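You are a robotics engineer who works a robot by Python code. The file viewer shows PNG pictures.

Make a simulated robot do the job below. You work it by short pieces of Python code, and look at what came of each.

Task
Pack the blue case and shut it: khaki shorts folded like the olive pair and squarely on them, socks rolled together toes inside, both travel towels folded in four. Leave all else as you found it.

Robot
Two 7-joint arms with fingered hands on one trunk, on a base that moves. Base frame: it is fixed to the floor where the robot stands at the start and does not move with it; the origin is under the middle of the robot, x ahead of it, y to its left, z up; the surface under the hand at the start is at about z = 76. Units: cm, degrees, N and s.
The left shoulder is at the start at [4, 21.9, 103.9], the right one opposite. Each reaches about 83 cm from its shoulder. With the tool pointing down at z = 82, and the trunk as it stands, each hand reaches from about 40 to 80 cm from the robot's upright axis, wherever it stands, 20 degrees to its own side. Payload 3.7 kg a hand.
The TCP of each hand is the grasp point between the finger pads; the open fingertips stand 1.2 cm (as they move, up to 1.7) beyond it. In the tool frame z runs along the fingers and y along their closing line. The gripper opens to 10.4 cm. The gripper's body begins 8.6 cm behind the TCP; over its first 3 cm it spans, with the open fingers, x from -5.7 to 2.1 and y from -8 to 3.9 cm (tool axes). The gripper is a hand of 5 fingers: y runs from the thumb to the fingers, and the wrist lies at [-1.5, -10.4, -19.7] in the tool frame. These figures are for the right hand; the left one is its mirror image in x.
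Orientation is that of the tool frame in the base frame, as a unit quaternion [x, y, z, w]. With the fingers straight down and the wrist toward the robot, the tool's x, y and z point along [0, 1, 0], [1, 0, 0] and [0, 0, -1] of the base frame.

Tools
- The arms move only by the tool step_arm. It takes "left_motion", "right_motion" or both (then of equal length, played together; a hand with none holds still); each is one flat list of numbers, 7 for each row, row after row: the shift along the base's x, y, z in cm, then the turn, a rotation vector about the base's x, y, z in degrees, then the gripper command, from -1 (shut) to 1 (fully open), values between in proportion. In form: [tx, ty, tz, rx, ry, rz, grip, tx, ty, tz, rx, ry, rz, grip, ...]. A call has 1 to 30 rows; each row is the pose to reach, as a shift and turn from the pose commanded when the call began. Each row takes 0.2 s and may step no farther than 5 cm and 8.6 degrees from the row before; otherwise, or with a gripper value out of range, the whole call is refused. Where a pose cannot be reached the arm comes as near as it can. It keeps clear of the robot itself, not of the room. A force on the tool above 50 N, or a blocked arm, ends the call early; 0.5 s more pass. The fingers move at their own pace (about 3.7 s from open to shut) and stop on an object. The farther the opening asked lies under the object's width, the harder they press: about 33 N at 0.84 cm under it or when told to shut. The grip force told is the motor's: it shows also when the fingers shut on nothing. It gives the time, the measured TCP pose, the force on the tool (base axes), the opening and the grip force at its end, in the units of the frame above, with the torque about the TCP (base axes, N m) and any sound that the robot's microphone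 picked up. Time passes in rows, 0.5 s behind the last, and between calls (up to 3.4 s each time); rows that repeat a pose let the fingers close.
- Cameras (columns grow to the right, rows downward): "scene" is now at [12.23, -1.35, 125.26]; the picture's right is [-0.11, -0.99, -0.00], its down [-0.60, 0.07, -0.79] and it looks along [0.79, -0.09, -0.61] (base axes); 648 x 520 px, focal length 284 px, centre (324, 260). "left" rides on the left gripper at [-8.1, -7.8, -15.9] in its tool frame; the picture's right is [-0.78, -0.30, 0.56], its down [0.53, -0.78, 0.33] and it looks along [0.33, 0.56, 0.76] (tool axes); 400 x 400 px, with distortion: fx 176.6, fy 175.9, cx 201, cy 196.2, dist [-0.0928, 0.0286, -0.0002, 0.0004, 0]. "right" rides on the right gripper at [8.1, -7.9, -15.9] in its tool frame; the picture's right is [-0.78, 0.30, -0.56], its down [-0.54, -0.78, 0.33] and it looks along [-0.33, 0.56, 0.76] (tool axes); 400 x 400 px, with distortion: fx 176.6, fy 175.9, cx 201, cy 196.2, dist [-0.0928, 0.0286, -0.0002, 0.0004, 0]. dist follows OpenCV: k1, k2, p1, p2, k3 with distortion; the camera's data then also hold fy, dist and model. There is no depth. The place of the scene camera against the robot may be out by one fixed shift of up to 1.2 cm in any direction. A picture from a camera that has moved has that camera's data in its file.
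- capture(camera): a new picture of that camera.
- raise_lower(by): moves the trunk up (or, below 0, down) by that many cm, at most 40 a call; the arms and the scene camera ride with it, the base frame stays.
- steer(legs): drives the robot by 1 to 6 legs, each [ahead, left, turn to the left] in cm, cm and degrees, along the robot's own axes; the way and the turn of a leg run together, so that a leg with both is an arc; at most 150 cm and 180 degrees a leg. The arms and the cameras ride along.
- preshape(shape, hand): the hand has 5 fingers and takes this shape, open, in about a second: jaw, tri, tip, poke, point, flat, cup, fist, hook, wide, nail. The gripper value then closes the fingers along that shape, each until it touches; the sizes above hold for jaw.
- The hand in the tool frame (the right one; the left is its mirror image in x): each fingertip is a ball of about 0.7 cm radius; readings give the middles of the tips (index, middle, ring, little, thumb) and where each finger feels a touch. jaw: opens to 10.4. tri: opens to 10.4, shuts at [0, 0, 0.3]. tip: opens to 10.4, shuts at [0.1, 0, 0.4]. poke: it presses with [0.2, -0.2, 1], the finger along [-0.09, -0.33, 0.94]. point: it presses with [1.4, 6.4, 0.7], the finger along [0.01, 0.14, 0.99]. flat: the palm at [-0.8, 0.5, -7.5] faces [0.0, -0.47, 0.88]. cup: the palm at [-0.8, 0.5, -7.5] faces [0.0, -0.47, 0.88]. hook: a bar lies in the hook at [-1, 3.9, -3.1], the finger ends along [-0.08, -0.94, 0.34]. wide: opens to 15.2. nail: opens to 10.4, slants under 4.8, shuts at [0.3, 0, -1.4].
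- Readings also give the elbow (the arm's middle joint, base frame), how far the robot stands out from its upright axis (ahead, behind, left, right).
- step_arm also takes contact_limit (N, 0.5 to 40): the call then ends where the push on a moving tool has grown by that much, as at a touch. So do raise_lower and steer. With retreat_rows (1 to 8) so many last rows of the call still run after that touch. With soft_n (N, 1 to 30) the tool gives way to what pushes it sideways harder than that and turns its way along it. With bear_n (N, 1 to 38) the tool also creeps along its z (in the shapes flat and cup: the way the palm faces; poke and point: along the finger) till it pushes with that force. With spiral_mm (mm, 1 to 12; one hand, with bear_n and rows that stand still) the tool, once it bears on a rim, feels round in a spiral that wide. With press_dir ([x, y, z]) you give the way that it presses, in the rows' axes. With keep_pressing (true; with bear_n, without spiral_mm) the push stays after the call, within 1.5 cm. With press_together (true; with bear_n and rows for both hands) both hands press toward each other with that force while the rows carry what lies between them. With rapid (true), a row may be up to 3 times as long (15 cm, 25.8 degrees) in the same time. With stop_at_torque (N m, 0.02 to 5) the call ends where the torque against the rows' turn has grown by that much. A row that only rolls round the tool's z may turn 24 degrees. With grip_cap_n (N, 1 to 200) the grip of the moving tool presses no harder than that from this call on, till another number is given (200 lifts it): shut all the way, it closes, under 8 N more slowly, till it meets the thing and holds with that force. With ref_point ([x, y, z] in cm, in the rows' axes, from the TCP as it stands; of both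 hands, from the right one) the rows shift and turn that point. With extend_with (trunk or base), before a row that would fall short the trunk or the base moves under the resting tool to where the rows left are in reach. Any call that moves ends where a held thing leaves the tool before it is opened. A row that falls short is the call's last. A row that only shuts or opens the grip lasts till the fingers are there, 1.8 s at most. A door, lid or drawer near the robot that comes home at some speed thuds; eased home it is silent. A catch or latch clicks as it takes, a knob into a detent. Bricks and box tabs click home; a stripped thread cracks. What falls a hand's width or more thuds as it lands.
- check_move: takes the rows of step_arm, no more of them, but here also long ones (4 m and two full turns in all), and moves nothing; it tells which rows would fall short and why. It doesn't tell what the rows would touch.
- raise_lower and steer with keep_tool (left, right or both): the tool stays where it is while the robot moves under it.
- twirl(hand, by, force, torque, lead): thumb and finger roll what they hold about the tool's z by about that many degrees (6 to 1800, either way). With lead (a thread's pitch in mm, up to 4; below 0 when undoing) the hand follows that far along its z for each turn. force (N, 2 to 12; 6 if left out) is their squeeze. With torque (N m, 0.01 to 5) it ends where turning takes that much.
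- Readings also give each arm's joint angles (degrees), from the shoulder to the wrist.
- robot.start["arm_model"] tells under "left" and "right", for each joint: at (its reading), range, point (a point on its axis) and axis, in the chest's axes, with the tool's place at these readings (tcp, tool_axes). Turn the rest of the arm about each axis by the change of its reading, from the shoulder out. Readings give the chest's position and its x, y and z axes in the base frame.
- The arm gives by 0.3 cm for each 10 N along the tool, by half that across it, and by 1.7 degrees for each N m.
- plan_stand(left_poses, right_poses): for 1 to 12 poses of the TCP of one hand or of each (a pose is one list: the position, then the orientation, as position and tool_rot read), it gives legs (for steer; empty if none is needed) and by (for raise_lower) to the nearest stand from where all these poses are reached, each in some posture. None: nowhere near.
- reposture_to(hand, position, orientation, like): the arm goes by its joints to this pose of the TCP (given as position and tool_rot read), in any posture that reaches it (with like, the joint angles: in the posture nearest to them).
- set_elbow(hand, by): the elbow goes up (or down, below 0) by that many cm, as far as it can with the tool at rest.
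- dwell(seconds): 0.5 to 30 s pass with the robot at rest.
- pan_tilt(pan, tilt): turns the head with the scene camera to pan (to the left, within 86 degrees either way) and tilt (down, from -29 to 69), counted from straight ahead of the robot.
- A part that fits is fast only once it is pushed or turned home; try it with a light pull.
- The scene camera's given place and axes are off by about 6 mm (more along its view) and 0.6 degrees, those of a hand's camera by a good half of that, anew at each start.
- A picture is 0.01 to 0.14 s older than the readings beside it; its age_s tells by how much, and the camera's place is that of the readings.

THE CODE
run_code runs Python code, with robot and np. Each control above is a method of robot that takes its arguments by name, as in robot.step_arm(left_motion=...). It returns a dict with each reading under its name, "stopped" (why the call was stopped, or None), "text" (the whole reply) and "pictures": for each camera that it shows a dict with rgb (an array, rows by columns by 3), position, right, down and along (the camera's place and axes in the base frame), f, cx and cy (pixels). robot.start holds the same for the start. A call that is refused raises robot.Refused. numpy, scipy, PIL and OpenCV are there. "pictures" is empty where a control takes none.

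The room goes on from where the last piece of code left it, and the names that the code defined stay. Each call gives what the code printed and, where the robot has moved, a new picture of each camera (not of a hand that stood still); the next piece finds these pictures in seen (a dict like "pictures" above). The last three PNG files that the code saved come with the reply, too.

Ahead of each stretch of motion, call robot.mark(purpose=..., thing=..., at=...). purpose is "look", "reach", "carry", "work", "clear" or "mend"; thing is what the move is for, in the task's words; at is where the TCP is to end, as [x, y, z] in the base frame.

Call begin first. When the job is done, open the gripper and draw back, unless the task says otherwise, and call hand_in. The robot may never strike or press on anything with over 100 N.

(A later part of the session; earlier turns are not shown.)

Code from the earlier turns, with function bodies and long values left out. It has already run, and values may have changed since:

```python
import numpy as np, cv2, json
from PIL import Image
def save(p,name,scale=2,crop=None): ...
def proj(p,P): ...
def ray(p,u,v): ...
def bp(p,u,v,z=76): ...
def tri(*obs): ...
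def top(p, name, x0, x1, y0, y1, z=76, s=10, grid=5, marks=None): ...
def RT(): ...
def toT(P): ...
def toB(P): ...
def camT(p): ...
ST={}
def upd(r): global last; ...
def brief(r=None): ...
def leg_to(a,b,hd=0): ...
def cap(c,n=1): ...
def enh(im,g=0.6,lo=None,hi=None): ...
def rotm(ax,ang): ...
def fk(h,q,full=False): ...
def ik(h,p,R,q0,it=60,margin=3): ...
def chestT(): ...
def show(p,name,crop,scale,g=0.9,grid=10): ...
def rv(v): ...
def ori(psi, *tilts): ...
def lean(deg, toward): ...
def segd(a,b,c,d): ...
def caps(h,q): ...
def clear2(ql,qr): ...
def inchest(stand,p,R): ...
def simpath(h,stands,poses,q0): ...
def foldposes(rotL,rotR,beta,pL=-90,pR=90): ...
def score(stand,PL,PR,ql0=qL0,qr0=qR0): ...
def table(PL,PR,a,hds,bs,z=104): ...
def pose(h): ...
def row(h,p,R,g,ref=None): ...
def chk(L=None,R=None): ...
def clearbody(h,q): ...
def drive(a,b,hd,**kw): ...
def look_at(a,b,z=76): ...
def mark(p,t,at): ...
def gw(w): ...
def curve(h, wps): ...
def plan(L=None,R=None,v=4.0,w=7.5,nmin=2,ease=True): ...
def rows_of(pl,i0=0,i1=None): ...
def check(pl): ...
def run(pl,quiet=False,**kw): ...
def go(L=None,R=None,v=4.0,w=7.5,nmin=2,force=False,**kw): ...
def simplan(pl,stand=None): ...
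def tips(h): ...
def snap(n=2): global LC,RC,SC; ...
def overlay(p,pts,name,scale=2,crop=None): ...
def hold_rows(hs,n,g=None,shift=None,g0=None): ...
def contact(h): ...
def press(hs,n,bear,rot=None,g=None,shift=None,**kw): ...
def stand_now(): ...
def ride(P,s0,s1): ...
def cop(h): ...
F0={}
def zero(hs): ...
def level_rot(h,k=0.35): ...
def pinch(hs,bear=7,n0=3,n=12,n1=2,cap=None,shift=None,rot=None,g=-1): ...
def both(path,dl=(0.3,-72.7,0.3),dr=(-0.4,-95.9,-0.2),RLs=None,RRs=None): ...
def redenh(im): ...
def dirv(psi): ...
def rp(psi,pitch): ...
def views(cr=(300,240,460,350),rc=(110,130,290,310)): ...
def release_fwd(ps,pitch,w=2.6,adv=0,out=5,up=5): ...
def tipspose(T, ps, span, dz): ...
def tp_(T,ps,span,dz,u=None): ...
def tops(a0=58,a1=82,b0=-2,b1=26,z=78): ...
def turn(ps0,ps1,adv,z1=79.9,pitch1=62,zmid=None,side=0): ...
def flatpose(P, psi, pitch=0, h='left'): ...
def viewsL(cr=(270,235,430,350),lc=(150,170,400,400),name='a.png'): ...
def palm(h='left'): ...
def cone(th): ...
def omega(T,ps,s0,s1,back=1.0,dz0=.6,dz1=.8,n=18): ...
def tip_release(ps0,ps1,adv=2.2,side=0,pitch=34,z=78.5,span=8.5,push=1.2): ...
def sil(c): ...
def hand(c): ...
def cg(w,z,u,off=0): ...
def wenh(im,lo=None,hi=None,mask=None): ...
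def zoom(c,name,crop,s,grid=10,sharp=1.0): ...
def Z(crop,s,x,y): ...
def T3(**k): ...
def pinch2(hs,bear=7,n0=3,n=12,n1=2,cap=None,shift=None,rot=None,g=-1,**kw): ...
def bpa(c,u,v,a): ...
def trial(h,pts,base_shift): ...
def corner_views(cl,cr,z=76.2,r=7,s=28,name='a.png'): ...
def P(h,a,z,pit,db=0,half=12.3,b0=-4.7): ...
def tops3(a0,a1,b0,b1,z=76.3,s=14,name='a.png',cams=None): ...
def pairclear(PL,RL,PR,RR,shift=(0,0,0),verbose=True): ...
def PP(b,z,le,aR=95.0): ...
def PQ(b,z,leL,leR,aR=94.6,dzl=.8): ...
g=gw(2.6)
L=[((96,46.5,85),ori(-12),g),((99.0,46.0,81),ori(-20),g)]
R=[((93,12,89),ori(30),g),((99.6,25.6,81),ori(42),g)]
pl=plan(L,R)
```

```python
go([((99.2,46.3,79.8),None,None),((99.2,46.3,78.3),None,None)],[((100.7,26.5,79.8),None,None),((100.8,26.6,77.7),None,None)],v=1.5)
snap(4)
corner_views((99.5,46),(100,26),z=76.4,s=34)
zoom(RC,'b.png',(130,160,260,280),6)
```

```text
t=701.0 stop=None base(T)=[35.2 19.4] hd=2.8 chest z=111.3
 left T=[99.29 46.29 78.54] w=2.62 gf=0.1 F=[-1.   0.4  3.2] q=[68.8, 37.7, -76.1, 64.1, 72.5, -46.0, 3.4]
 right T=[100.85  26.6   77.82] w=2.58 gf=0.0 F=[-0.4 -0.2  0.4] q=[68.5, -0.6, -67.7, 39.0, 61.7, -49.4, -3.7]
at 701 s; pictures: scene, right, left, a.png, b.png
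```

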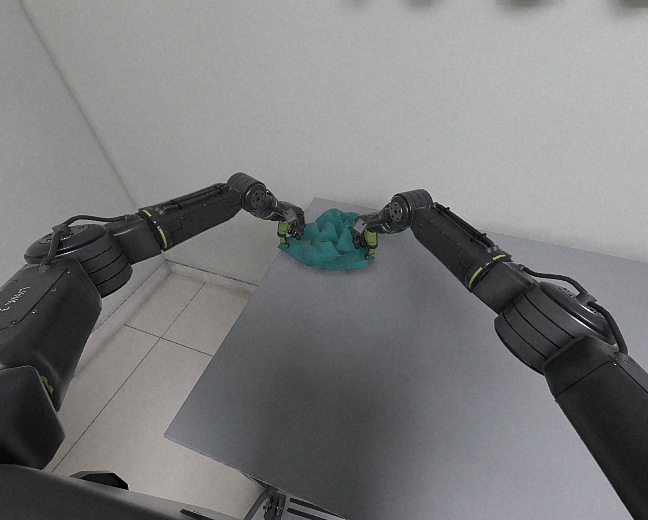

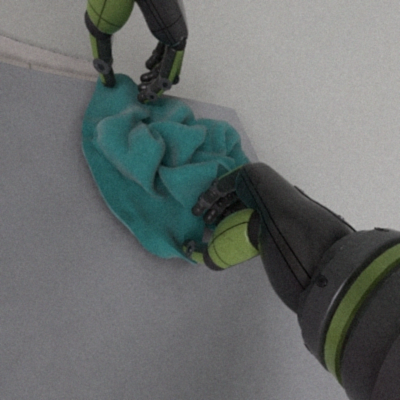

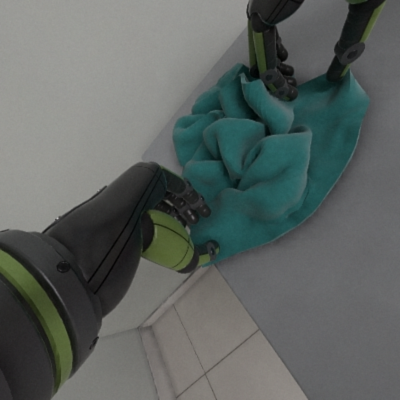

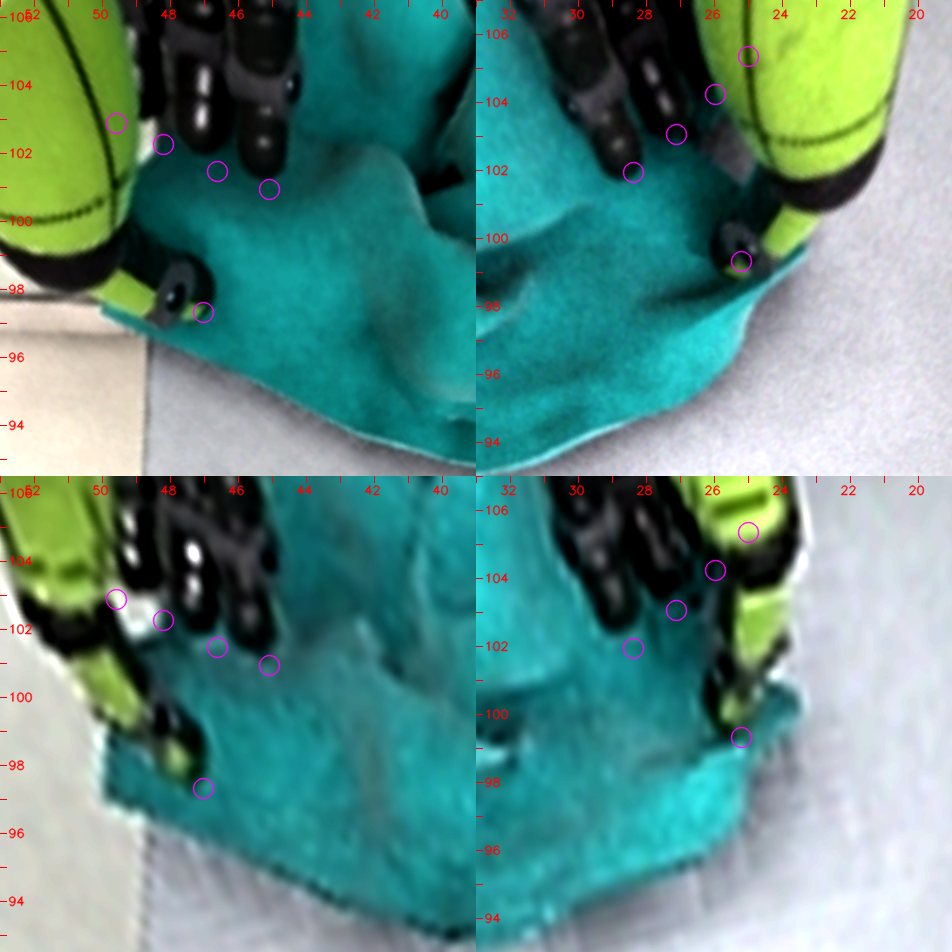

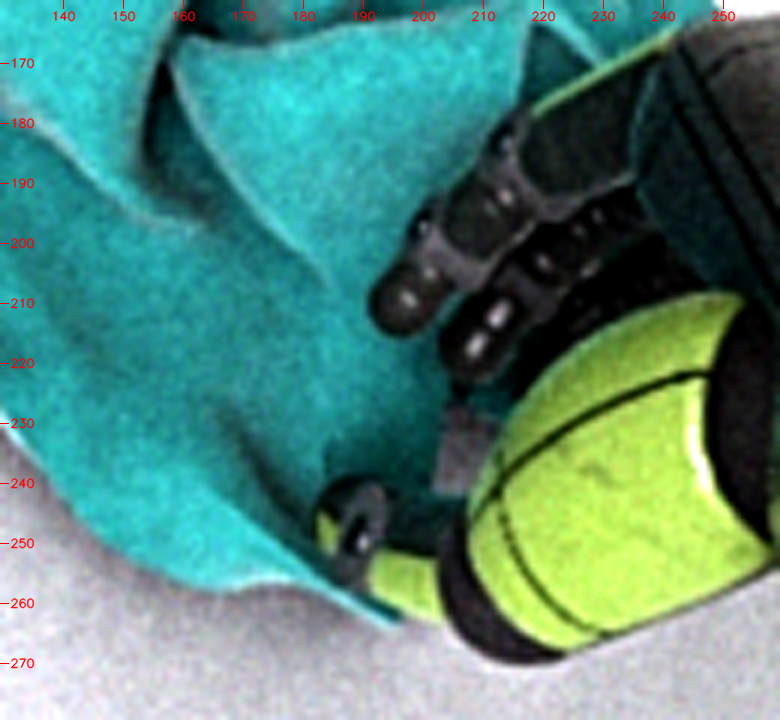

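```python
zero(['right']);F0['left']=np.array([-.5,.3,.5])
press(['left','right'],4,6)
print(cop('left'),cop('right'))
pinch2(['left','right'],bear=7,n0=2,n=8,n1=2,cap=20,rot={'right':level_rot('right')})
snap(2)
A=zoom(LC,None,(130,140,290,300),4,grid=0);B=zoom(RC,None,(110,140,270,300),4,grid=0)
Image.fromarray(np.hstack([A,B])).save('a.png')
```

```text
t=702.0 stop=None base(T)=[35.2 19.4] hd=2.8 chest z=111.4
 left T=[99.29 46.3  78.48] w=2.55 gf=0.1 F=[-1.3  0.5  5. ] q=[68.6, 37.7, -76.0, 64.1, 72.5, -45.8, 3.3]
 right T=[100.81  26.61  77.39] w=2.55 gf=0.1 F=[-0.2 -0.2  4.4] q=[68.1, -0.9, -67.6, 38.4, 61.7, -48.7, -4.2]
left F=[-1.3  0.5  5. ] centre(a,b)=(3.2,-1.5) []
right F=[-0.2 -0.2  4.4] centre(a,b)=(2.2,-0.0) []
(np.float64(3.4365866442522703), np.float64(4.505999091410034)) (np.float64(-0.281800612623993), np.float64(3.9995365631837854))
t=705.8 stop=None base(T)=[35.2 19.4] hd=2.8 chest z=111.4
 left T=[99.33 46.28 78.42] w=0.72 gf=19.9 F=[0.9 0.6 7.1] q=[68.6, 37.4, -75.9, 63.6, 72.5, -45.7, 3.1]
 right T=[100.87  26.66  76.75] w=0.76 gf=19.9 F=[-0.4 -0.1  7.1] q=[67.7, -1.6, -67.3, 36.6, 61.9, -47.7, -5.4]
left [[-0.68, 1.34, 0.4], [1.11, 1.09, 0.39], [2.85, 0.6, -0.07], [4.23, 0.72, -1.18], [-0.16, -0.34, -0.09]] [1.7 6.6]
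right [[0.62, 0.91, 0.2], [-1.14, 0.68, 0.01], [-2.77, 0.63, 0.08], [-4.33, 1.0, -1.26], [-0.03, 0.18, -0.11]] [0.4 6.7]
at 706 s; pictures: scene, right, left, a.png
```

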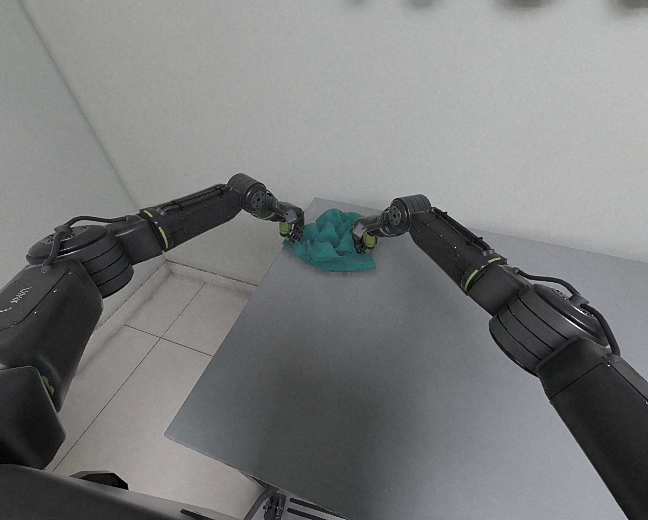

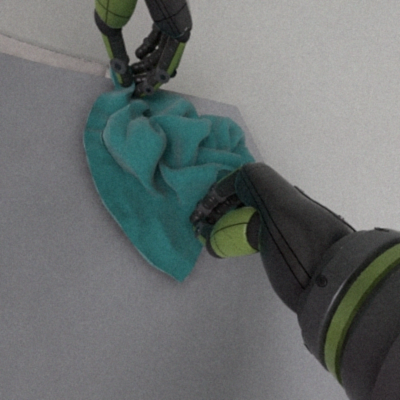

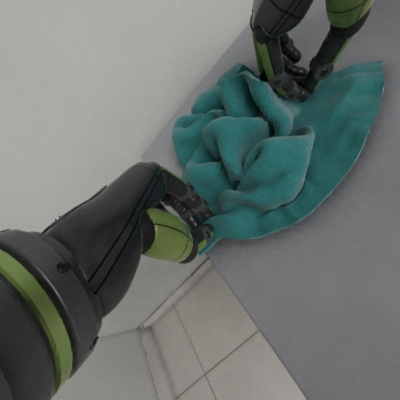

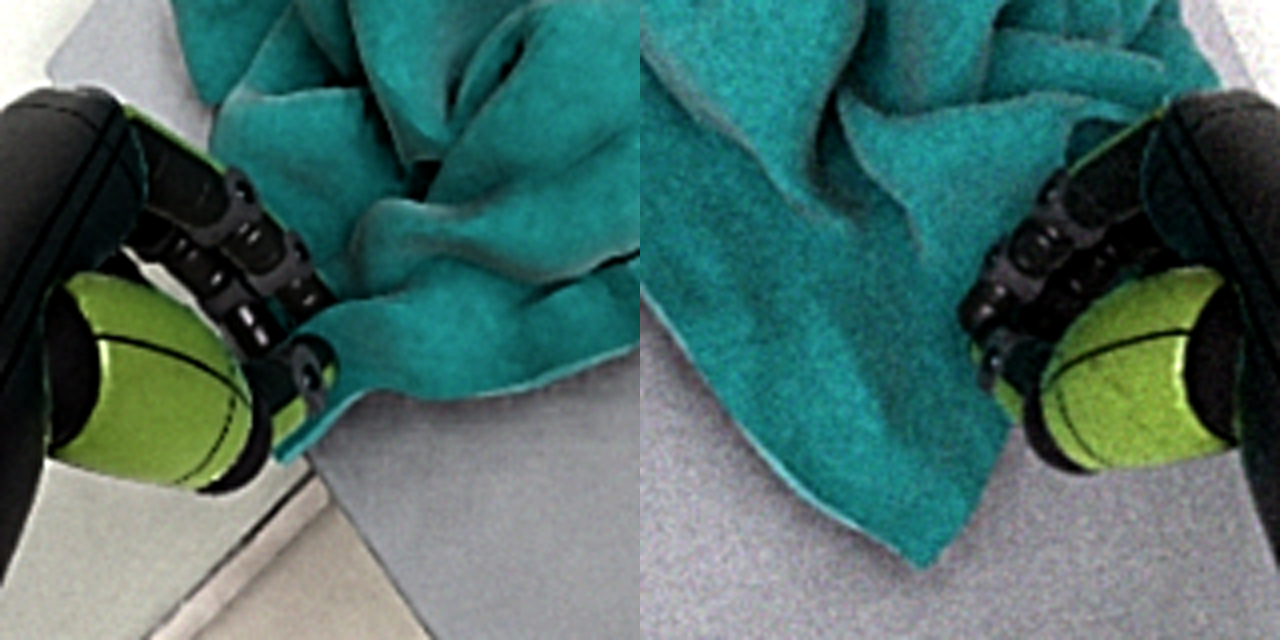

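```python
snap(4)
corner_views(None,(98,26),z=76.3,s=34)
print(tri((SC,375.5,268),(LC,382,61),(RC,181,283)))
top(RC,'b.png',88,112,18,54,z=76.3,s=24,marks=tips('right'))
```

```text
(array([96.66730423, 22.65014513, 76.89972143]), [[0.1, -1.1], [0.9, 3.5], [0.9, 1.7]])
at 706 s; pictures: a.png, b.png
```

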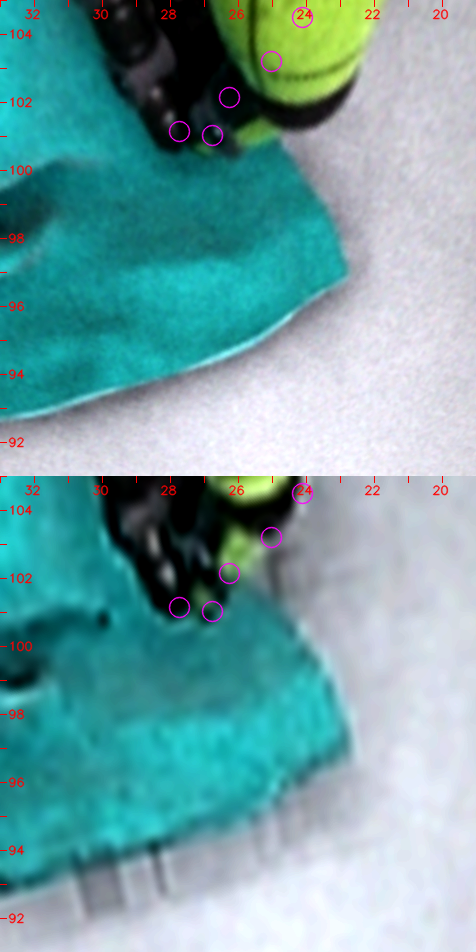

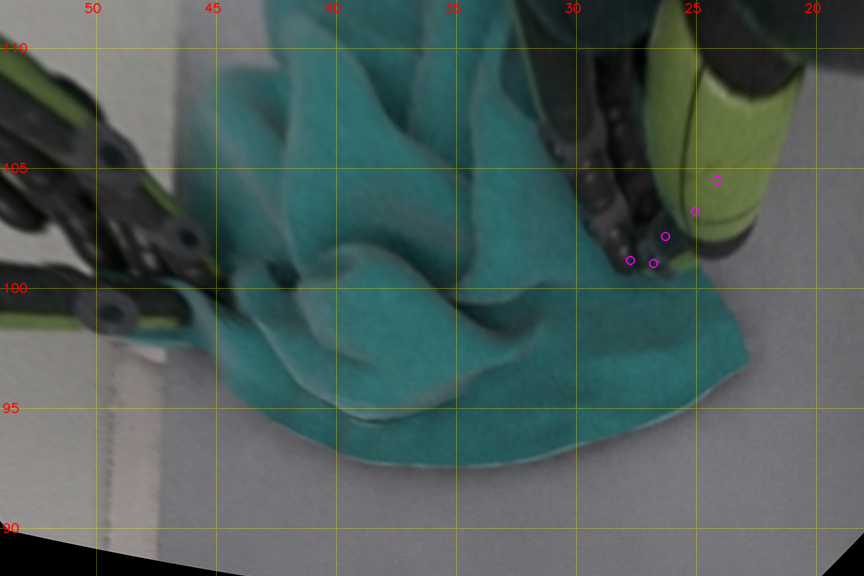

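```python
mark('mend','teal travel towel, right corner',(99,27.1,77))
g=gw(3.8)
go(None,[((100.8,26.6,77.8),None,-0.7,.25),((100,26.9,79),ori(36),g,.6),((98.9,27.0,78.8),ori(32),g,.8),((98.9,27.0,77.6),ori(32),g,1)],nmin=10)
zero(['right'])
press(['right'],5,7)
print(cop('right'))
snap(2);A=zoom(RC,None,(130,170,270,310),5,grid=0)
Image.fromarray(A).save('b.png')
corner_views(None,(98,26),z=76.3,s=34)
```

```text
t=708.6 stop=None base(T)=[35.2 19.4] hd=2.8 chest z=111.5
 left T=[99.37 46.25 78.41] w=0.53 gf=20.3 F=[-0.9  0.5  8.5] q=[68.5, 37.4, -75.9, 63.5, 72.5, -45.7, 3.1]
 right T=[98.78 26.9  77.27] w=3.72 gf=0.1 F=[-0.4  0.2  0.3] q=[67.2, 2.7, -73.3, 50.9, 50.5, -52.2, 20.6]
t=710.1 stop=None base(T)=[35.2 19.4] hd=2.8 chest z=111.5
 left T=[99.32 46.2  78.4 ] w=0.53 gf=19.9 F=[-0.5  0.4  8.2] q=[68.5, 37.2, -75.9, 63.2, 72.6, -45.7, 2.8]
 right T=[98.94 26.91 77.01] w=3.76 gf=0.1 F=[-1.9 -0.2  7.7] q=[66.9, 2.3, -73.2, 49.8, 50.6, -51.2, 20.0]
right F=[-1.9 -0.2  7.7] centre(a,b)=(1.4,0.4) []
(np.float64(0.7879157988919169), np.float64(7.396359431608807))
at 710 s; pictures: scene, right, b.png, a.png
```

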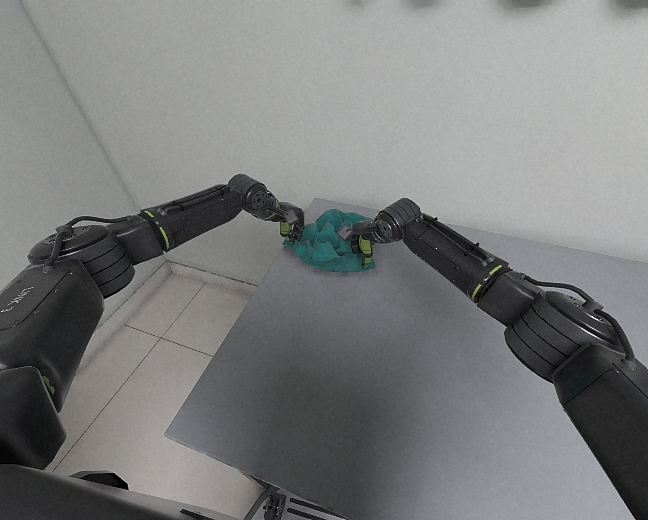

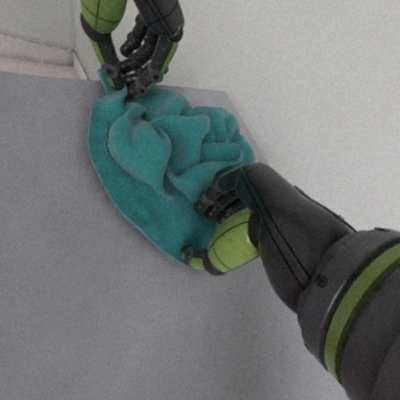

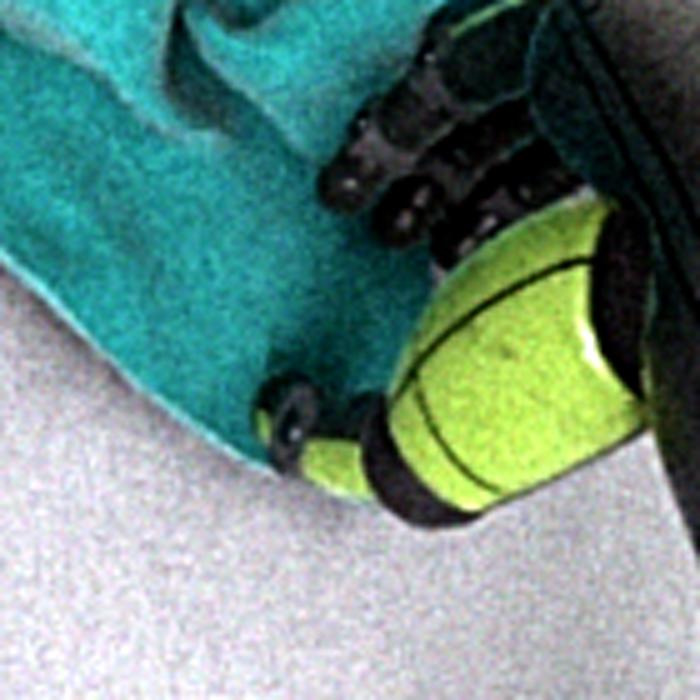

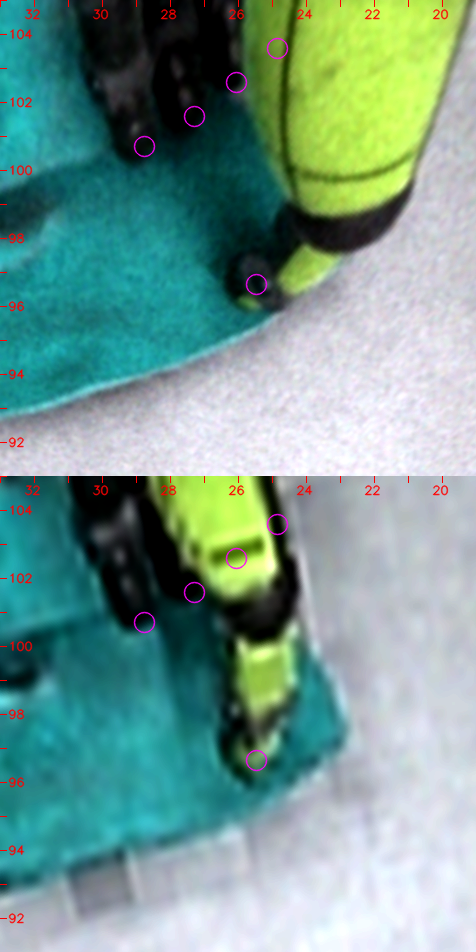

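```python
pinch2(['right'],bear=8,n0=3,n=12,n1=2,cap=20,rot={'right':lean(-2.2,32)})
snap(2)
A=zoom(LC,None,(250,20,390,160),5,grid=0);B=zoom(RC,None,(130,170,270,310),5,grid=0)
Image.fromarray(np.hstack([A,B])).save('a.png')
```

```text
t=715.0 stop=None base(T)=[35.2 19.4] hd=2.8 chest z=111.4
 left T=[99.32 46.2  78.4 ] w=0.53 gf=19.1 F=[-0.2  0.3  7.4] q=[68.5, 37.2, -75.9, 63.3, 72.6, -45.7, 2.9]
 right T=[98.97 26.99 76.82] w=1.22 gf=20.2 F=[0.4 0.3 8.7] q=[65.8, 3.7, -73.3, 52.5, 48.0, -49.4, 22.0]
right [[0.58, 1.18, 0.22], [-1.13, 1.18, 0.35], [-2.62, 0.93, -0.01], [-4.3, 1.06, -1.18], [0.13, -0.28, -0.05]] [0.8 8.4]
at 715 s; pictures: scene, right, a.png
```

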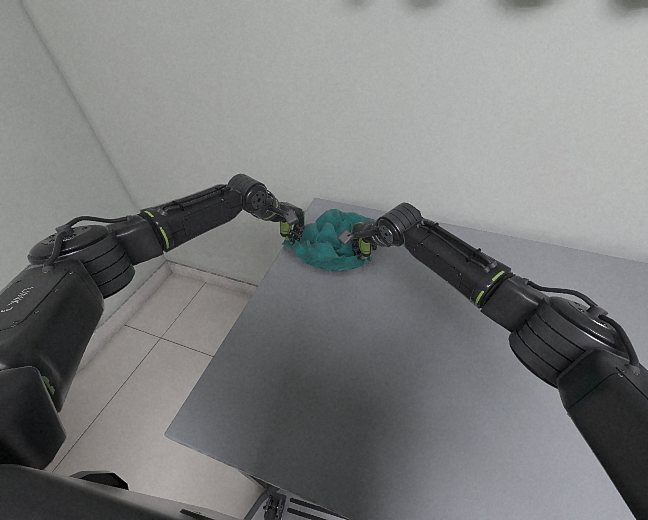

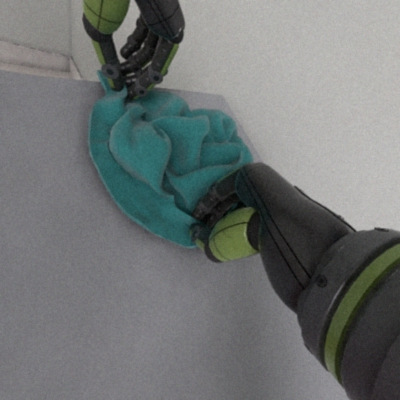

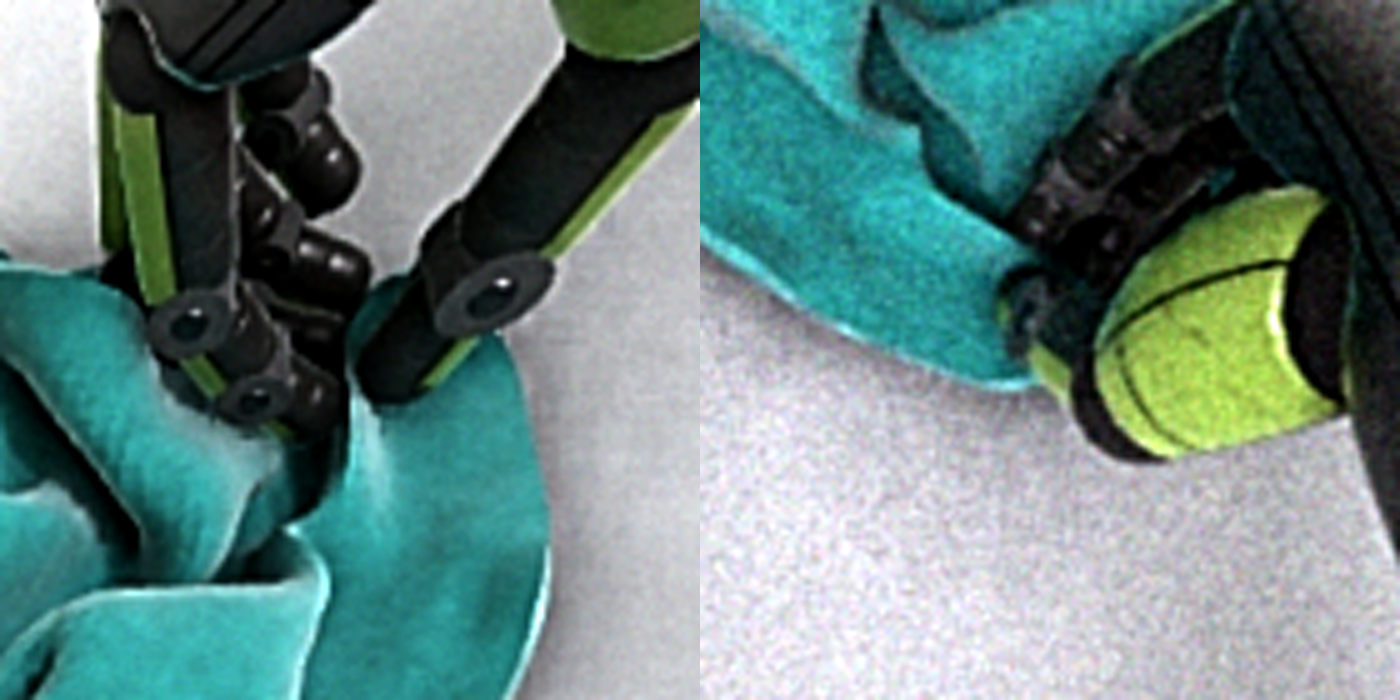

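```python
mark('work','teal travel towel: lift by two corners',(90,33,127))
def PT(h,a,z,pit,b0,half=11.6,psL=-16,psR=18):
    b,ps=(b0+half,psL) if h=='left' else (b0-half,psR)
    return ((a,b,z+(0.8 if h=='left' else 0)),ori(ps,lean(pit,0)),None)
L=[PT('left',98,85,-2,35.5,10.4,-19),PT('left',94,101,-14,29,11.4),PT('left',90,117,-28,22)]
R=[PT('right',98,85,-2,35.5,10.4,psR=27),PT('right',94,101,-14,29,11.4),PT('right',90,117,-28,22)]
pl=plan(L,R,v=3.4);print(check(pl));simplan(pl)
go(L,R,v=3.4)
upd(robot.raise_lower(by=10));brief()
upd(robot.pan_tilt(pan=0,tilt=35))
snap(1)
zoom(SC,'a.png',(190,60,470,400),3,grid=20)
```

```text
(15, 'every row is in reach')
clear [6, 6, 6, 6, 6, 6, 6, 5, 5, 6, 6, 6, 6, 6, 6]
[101.  40. -66. 108.  56. -78.  45.] [ 93.  37. -56. 111.  49. -89.  44.]
t=718.6 stop=None base(T)=[35.2 19.4] hd=2.8 chest z=111.3
 left T=[ 89.92  33.65 117.28] w=0.49 gf=19.3 F=[-0.6  0.1  0.1] q=[100.3, 40.3, -64.8, 108.5, 56.1, -79.7, 44.6]
 right T=[ 89.87  10.2  116.42] w=0.76 gf=20.5 F=[-0.3  0.5 -0.6] q=[92.4, 36.5, -55.3, 112.3, 48.8, -90.4, 44.8]
  ! left off by 0.5 cm 0.8 deg
  ! right off by 0.6 cm 0.7 deg
t=720.9 stop=None base(T)=[35.2 19.4] hd=2.8 chest z=121.2
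 left T=[ 89.93  33.62 127.2 ] w=0.49 gf=20.1 F=[-0.4  0.1 -0.2] q=[101.1, 40.6, -65.9, 109.0, 56.1, -79.2, 45.2]
 right T=[ 89.91  10.25 126.37] w=0.76 gf=20.3 F=[-0.1  0.5 -0.5] q=[92.6, 36.5, -55.4, 112.4, 48.9, -90.4, 45.0]
at 725 s; pictures: scene, right, left, a.png
```

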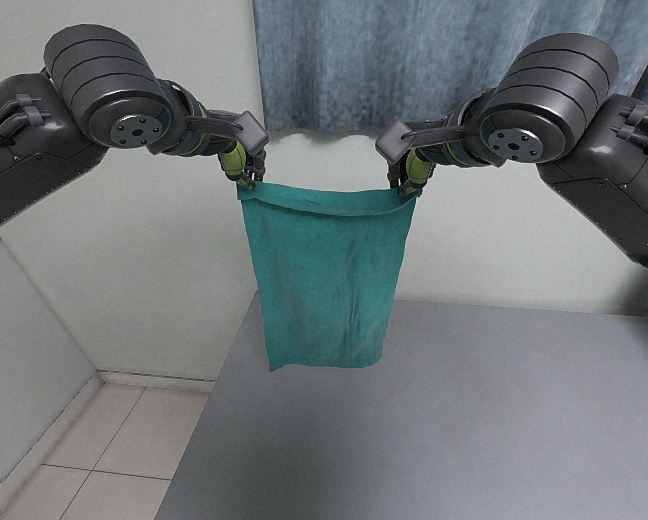

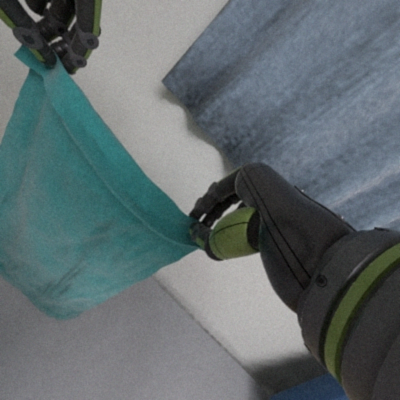

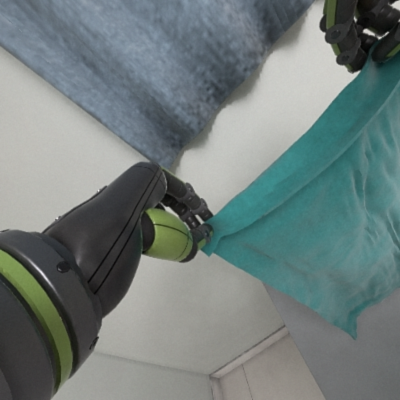

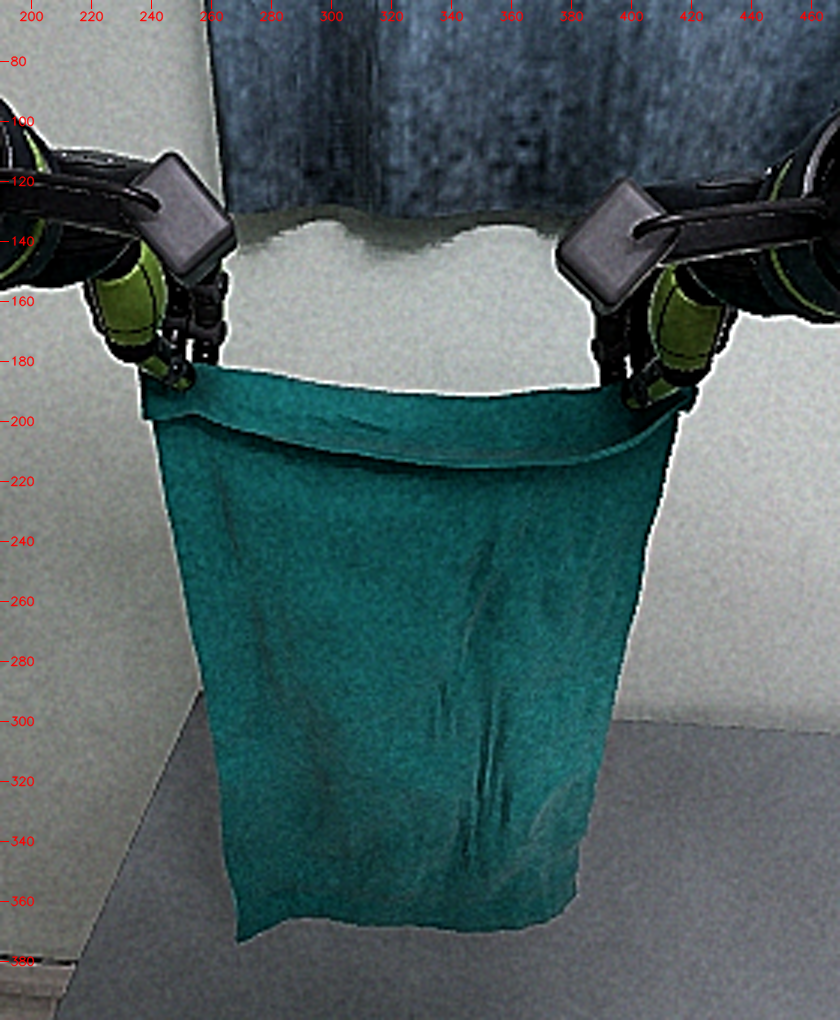

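```python
snap(2)
print([bpa(SC,u,v,90.5).round(1) for u,v in [(269,373),(290,365),(350,370),(382,357)]])
mark('carry','teal travel towel',(71,-10,127))
drive(17,-22,0)
b0=-22
way=[(60,124.5,-12),(56,122.5,-8),(59,121.5,-10),(65,119,-12),(75,110,-14),(86,99,-12),(88.5,95,-8)]
L=[PT('left',*w,b0,11.8) for w in way];R=[PT('right',*w,b0,11.8) for w in way]
pl=plan(L,R,v=3.2);print(check(pl));simplan(pl)
snap(1)
zoom(SC,'a.png',(190,160,470,400),4,grid=20)
```

```text
[array([90.5, 36.3, 76.7]), array([90.5, 30.6, 80.5]), array([90.5, 15.5, 79.5]), array([90.5,  8.3, 85.3])]
t=728.0 stop=None base(T)=[ 17.5 -21.2] hd=-0.3 chest z=121.2
 left T=[ 73.   -10.03 127.23] w=0.49 gf=19.5 F=[-0.4  0.1 -0.3] q=[101.1, 40.7, -65.8, 108.8, 56.2, -79.2, 45.0]
 right T=[ 71.63 -33.4  126.44] w=0.76 gf=19.9 F=[-0.5  0.6 -0.5] q=[92.7, 36.4, -55.4, 112.2, 48.9, -90.4, 44.9]
(21, 'every row is in reach')
clear [6, 6, 6, 6, 6, 6, 6, 6, 6, 6, 6, 6, 6, 6, 6, 6, 6, 6, 6, 6, 6]
[ 77.  21. -79.  59.  54. -49.  29.] [ 70.  20. -65.  58.  50. -52.  18.]
at 731 s; pictures: scene, right, left, a.png
```

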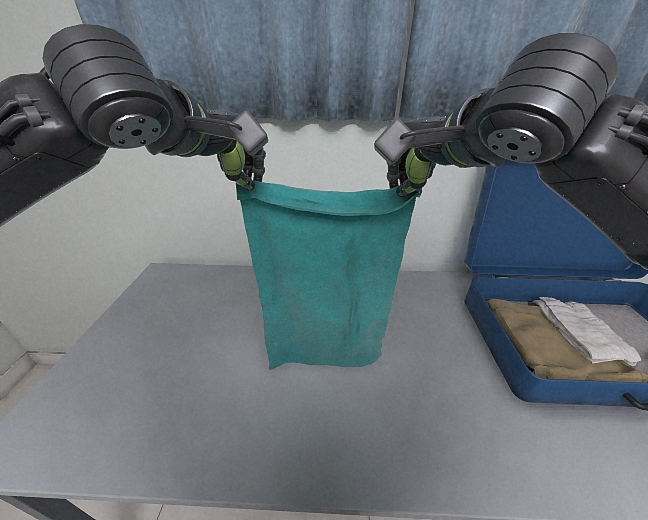

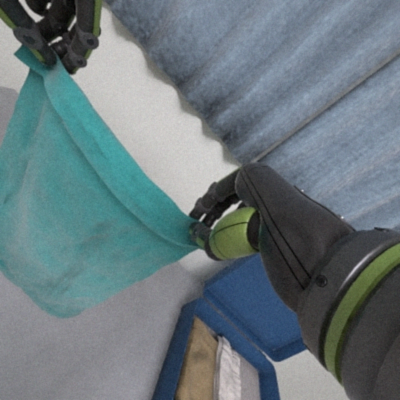

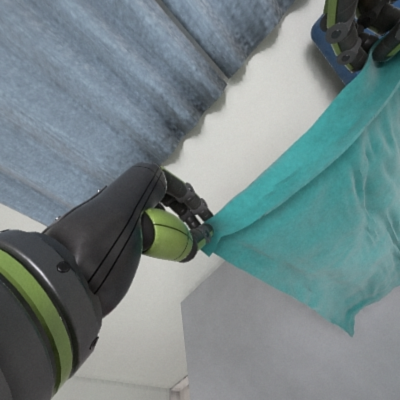

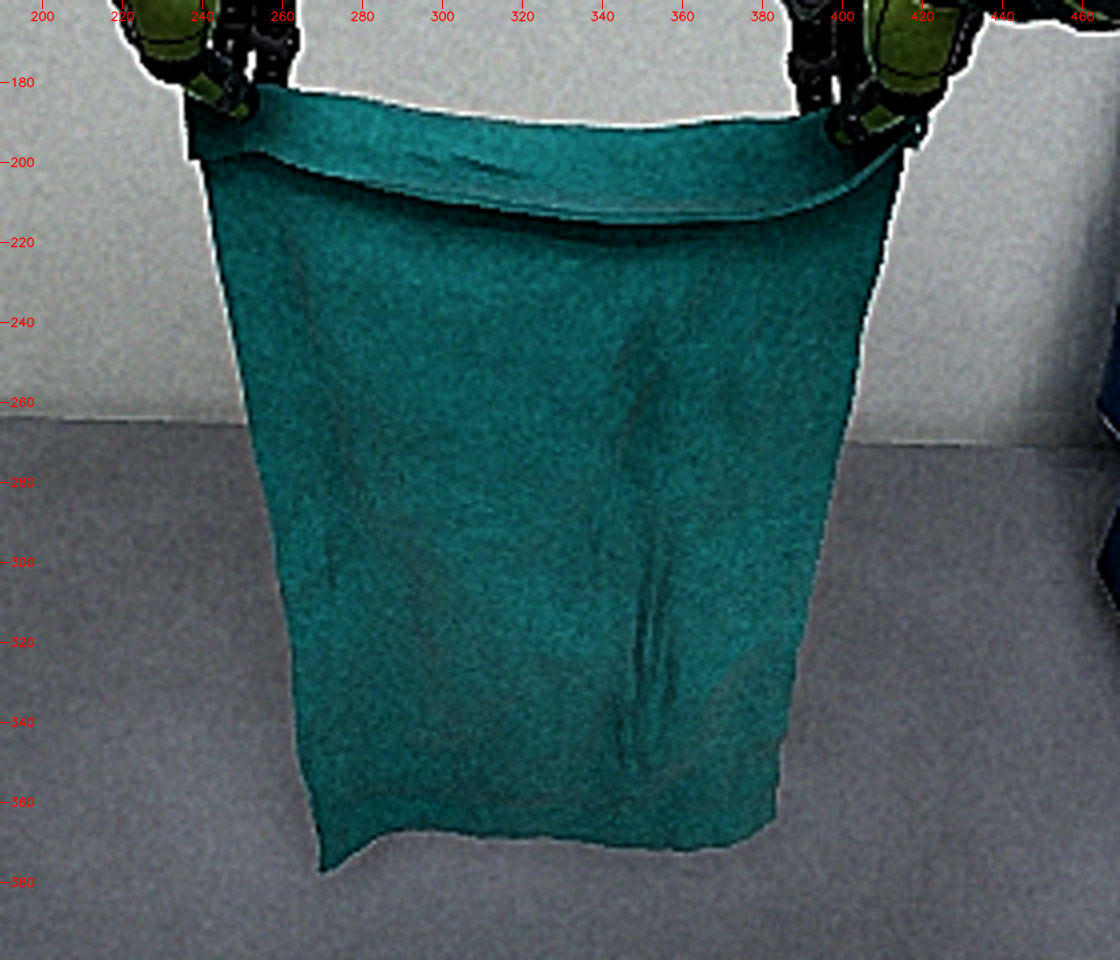

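```python
mark('work','teal travel towel: first fold',(89.5,-10,96))
way=[(62,125,-14),(56,123.2,-8),(58,122,-9),(63,121,-11),(68,119.3,-12),(77,110.5,-14),(87,99.5,-12),(89.5,95.5,-8)]
L=[PT('left',*w,b0,11.8) for w in way];R=[PT('right',*w,b0,11.8) for w in way]
go(L,R,v=3.2)
upd(robot.pan_tilt(pan=0,tilt=48))
snap(2)
top(SC,'a.png',52,100,-45,1,z=76.2,s=18)
```

```text
t=736.7 stop=None base(T)=[ 17.5 -21.2] hd=-0.3 chest z=121.2
 left T=[ 89.33 -10.53  96.35] w=0.49 gf=20.5 F=[-0.4  0.4  0.1] q=[77.7, 20.6, -77.9, 57.2, 55.5, -49.0, 26.6]
 right T=[ 89.32 -33.98  95.49] w=0.65 gf=19.4 F=[-0.3  0.2 -0.3] q=[74.6, 20.1, -72.5, 55.4, 55.4, -48.6, 19.5]
at 738 s; pictures: scene, right, left, a.png
```

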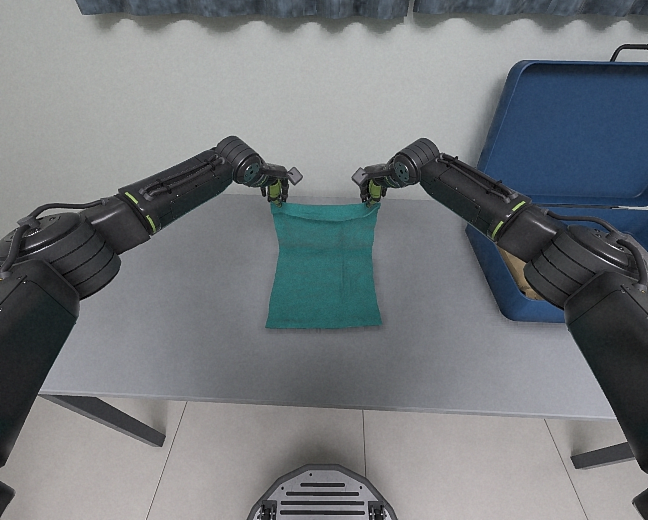

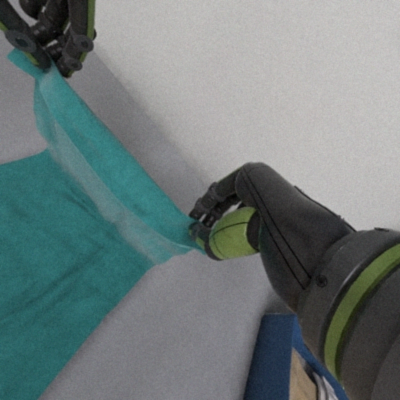

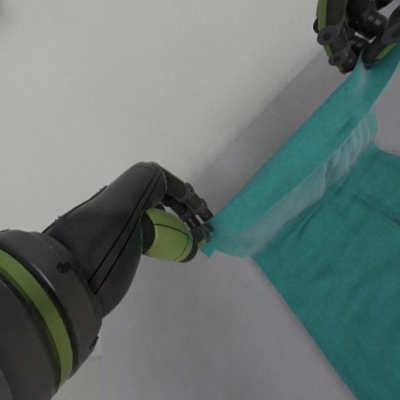

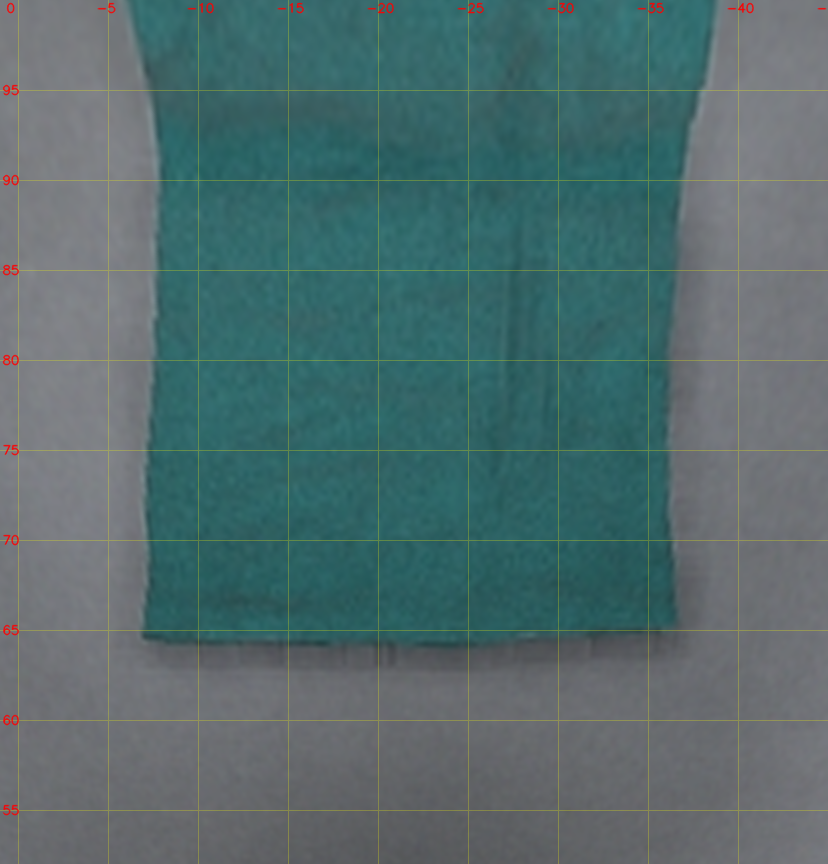

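```python
zoom(SC,'c.png',(255,295,395,345),7)
way=[(85,91.5,-2),(78,86.5,4),(72,83.5,8)]
b0=-21.9
L=[PT('left',*w,b0,11.9) for w in way];R=[PT('right',*w,b0,11.9) for w in way]
go(L,R,v=3.0)
snap(3)
tops3(58,76,-43,0,s=22)
top(SC,'b.png',52,100,-45,1,z=76.2,s=18)
```

```text
t=740.9 stop=None base(T)=[ 17.5 -21.2] hd=-0.3 chest z=121.2
 left T=[71.99 -9.95 84.33] w=0.49 gf=19.7 F=[-0.4  0.1  0.2] q=[66.3, 35.1, -84.7, 89.1, 51.1, -58.4, 46.9]
 right T=[ 71.99 -33.79  83.51] w=0.65 gf=20.3 F=[-0.1  0.3 -0.5] q=[60.7, 34.1, -77.4, 87.0, 50.4, -59.0, 38.6]
at 741 s; pictures: scene, right, left, c.png, a.png, b.png
```

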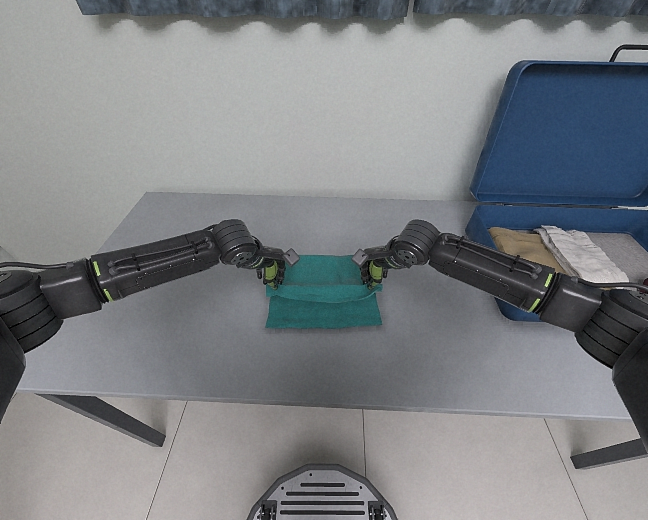

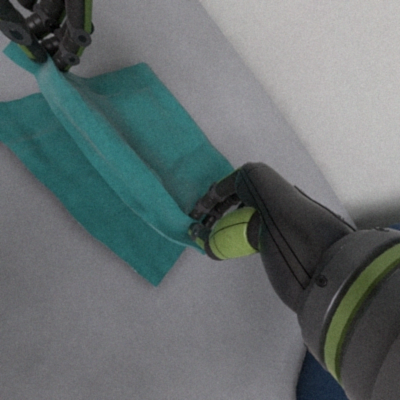

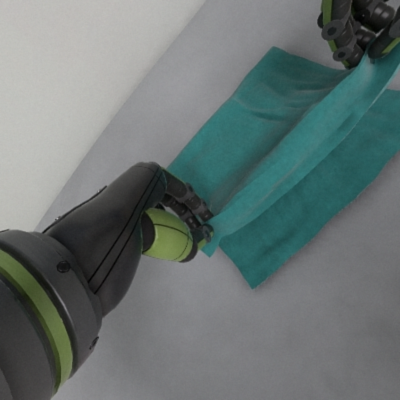

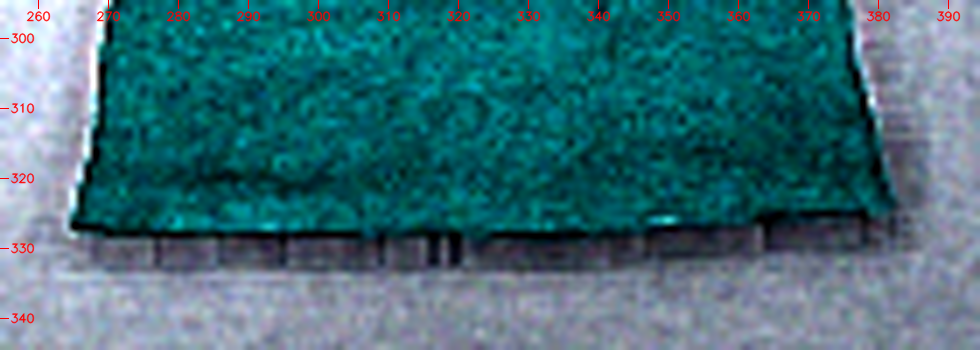

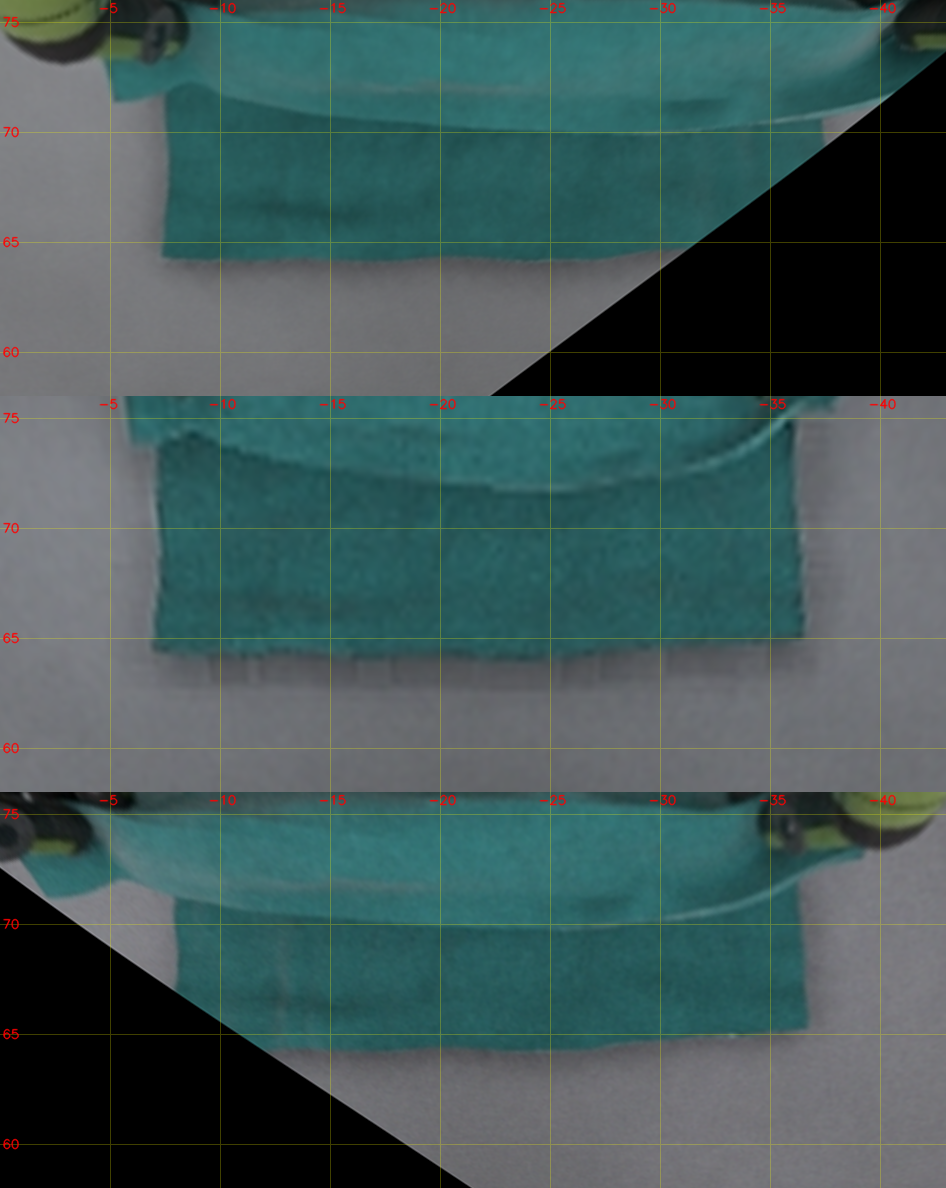

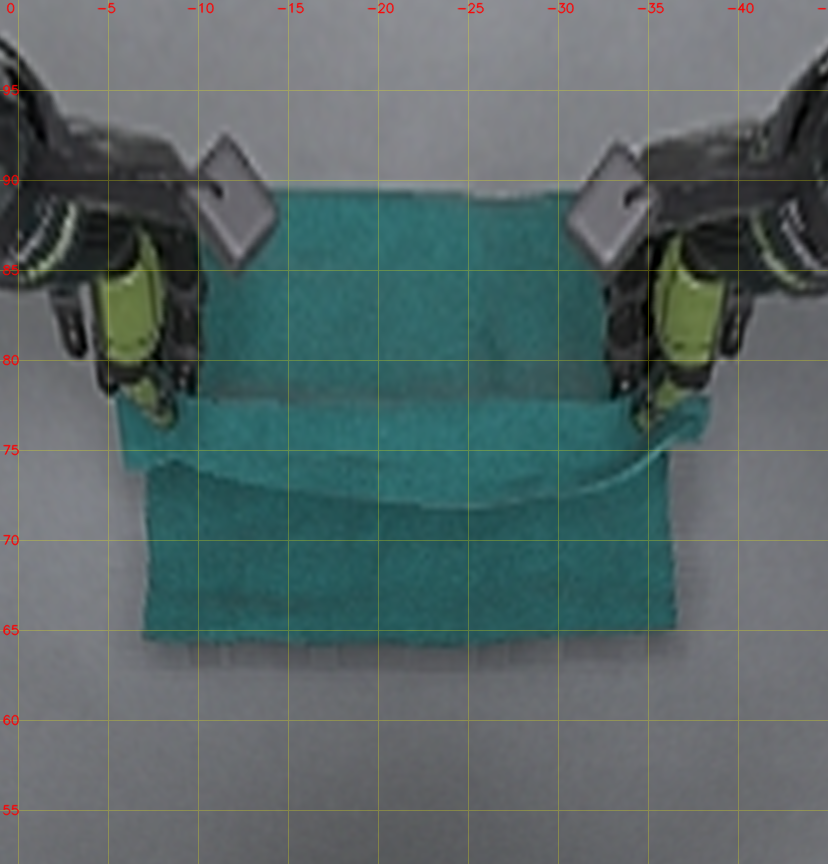

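```python
way=[(70.3,82,16),(69.6,80.6,20),(70.2,79.3,18),(70.8,78.4,13)]
b0=-21.9
L=[PT('left',*w,b0,11.9) for w in way];R=[PT('right',*w,b0,11.9) for w in way]
go(L,R,v=1.3)
snap(3)
tops3(60,80,-43,0,s=22)
```

```text
t=743.4 stop=None base(T)=[ 17.5 -21.2] hd=-0.3 chest z=121.2
 left T=[70.84 -9.95 79.19] w=0.49 gf=19.7 F=[-0.3  0.5  1.2] q=[62.0, 32.4, -85.3, 81.8, 54.0, -55.0, 42.4]
 right T=[ 70.76 -33.79  78.45] w=0.65 gf=20.2 F=[0.2 0.2 0.2] q=[57.9, 31.3, -79.6, 80.0, 52.8, -56.2, 36.1]
at 743 s; pictures: scene, right, left, a.png
```

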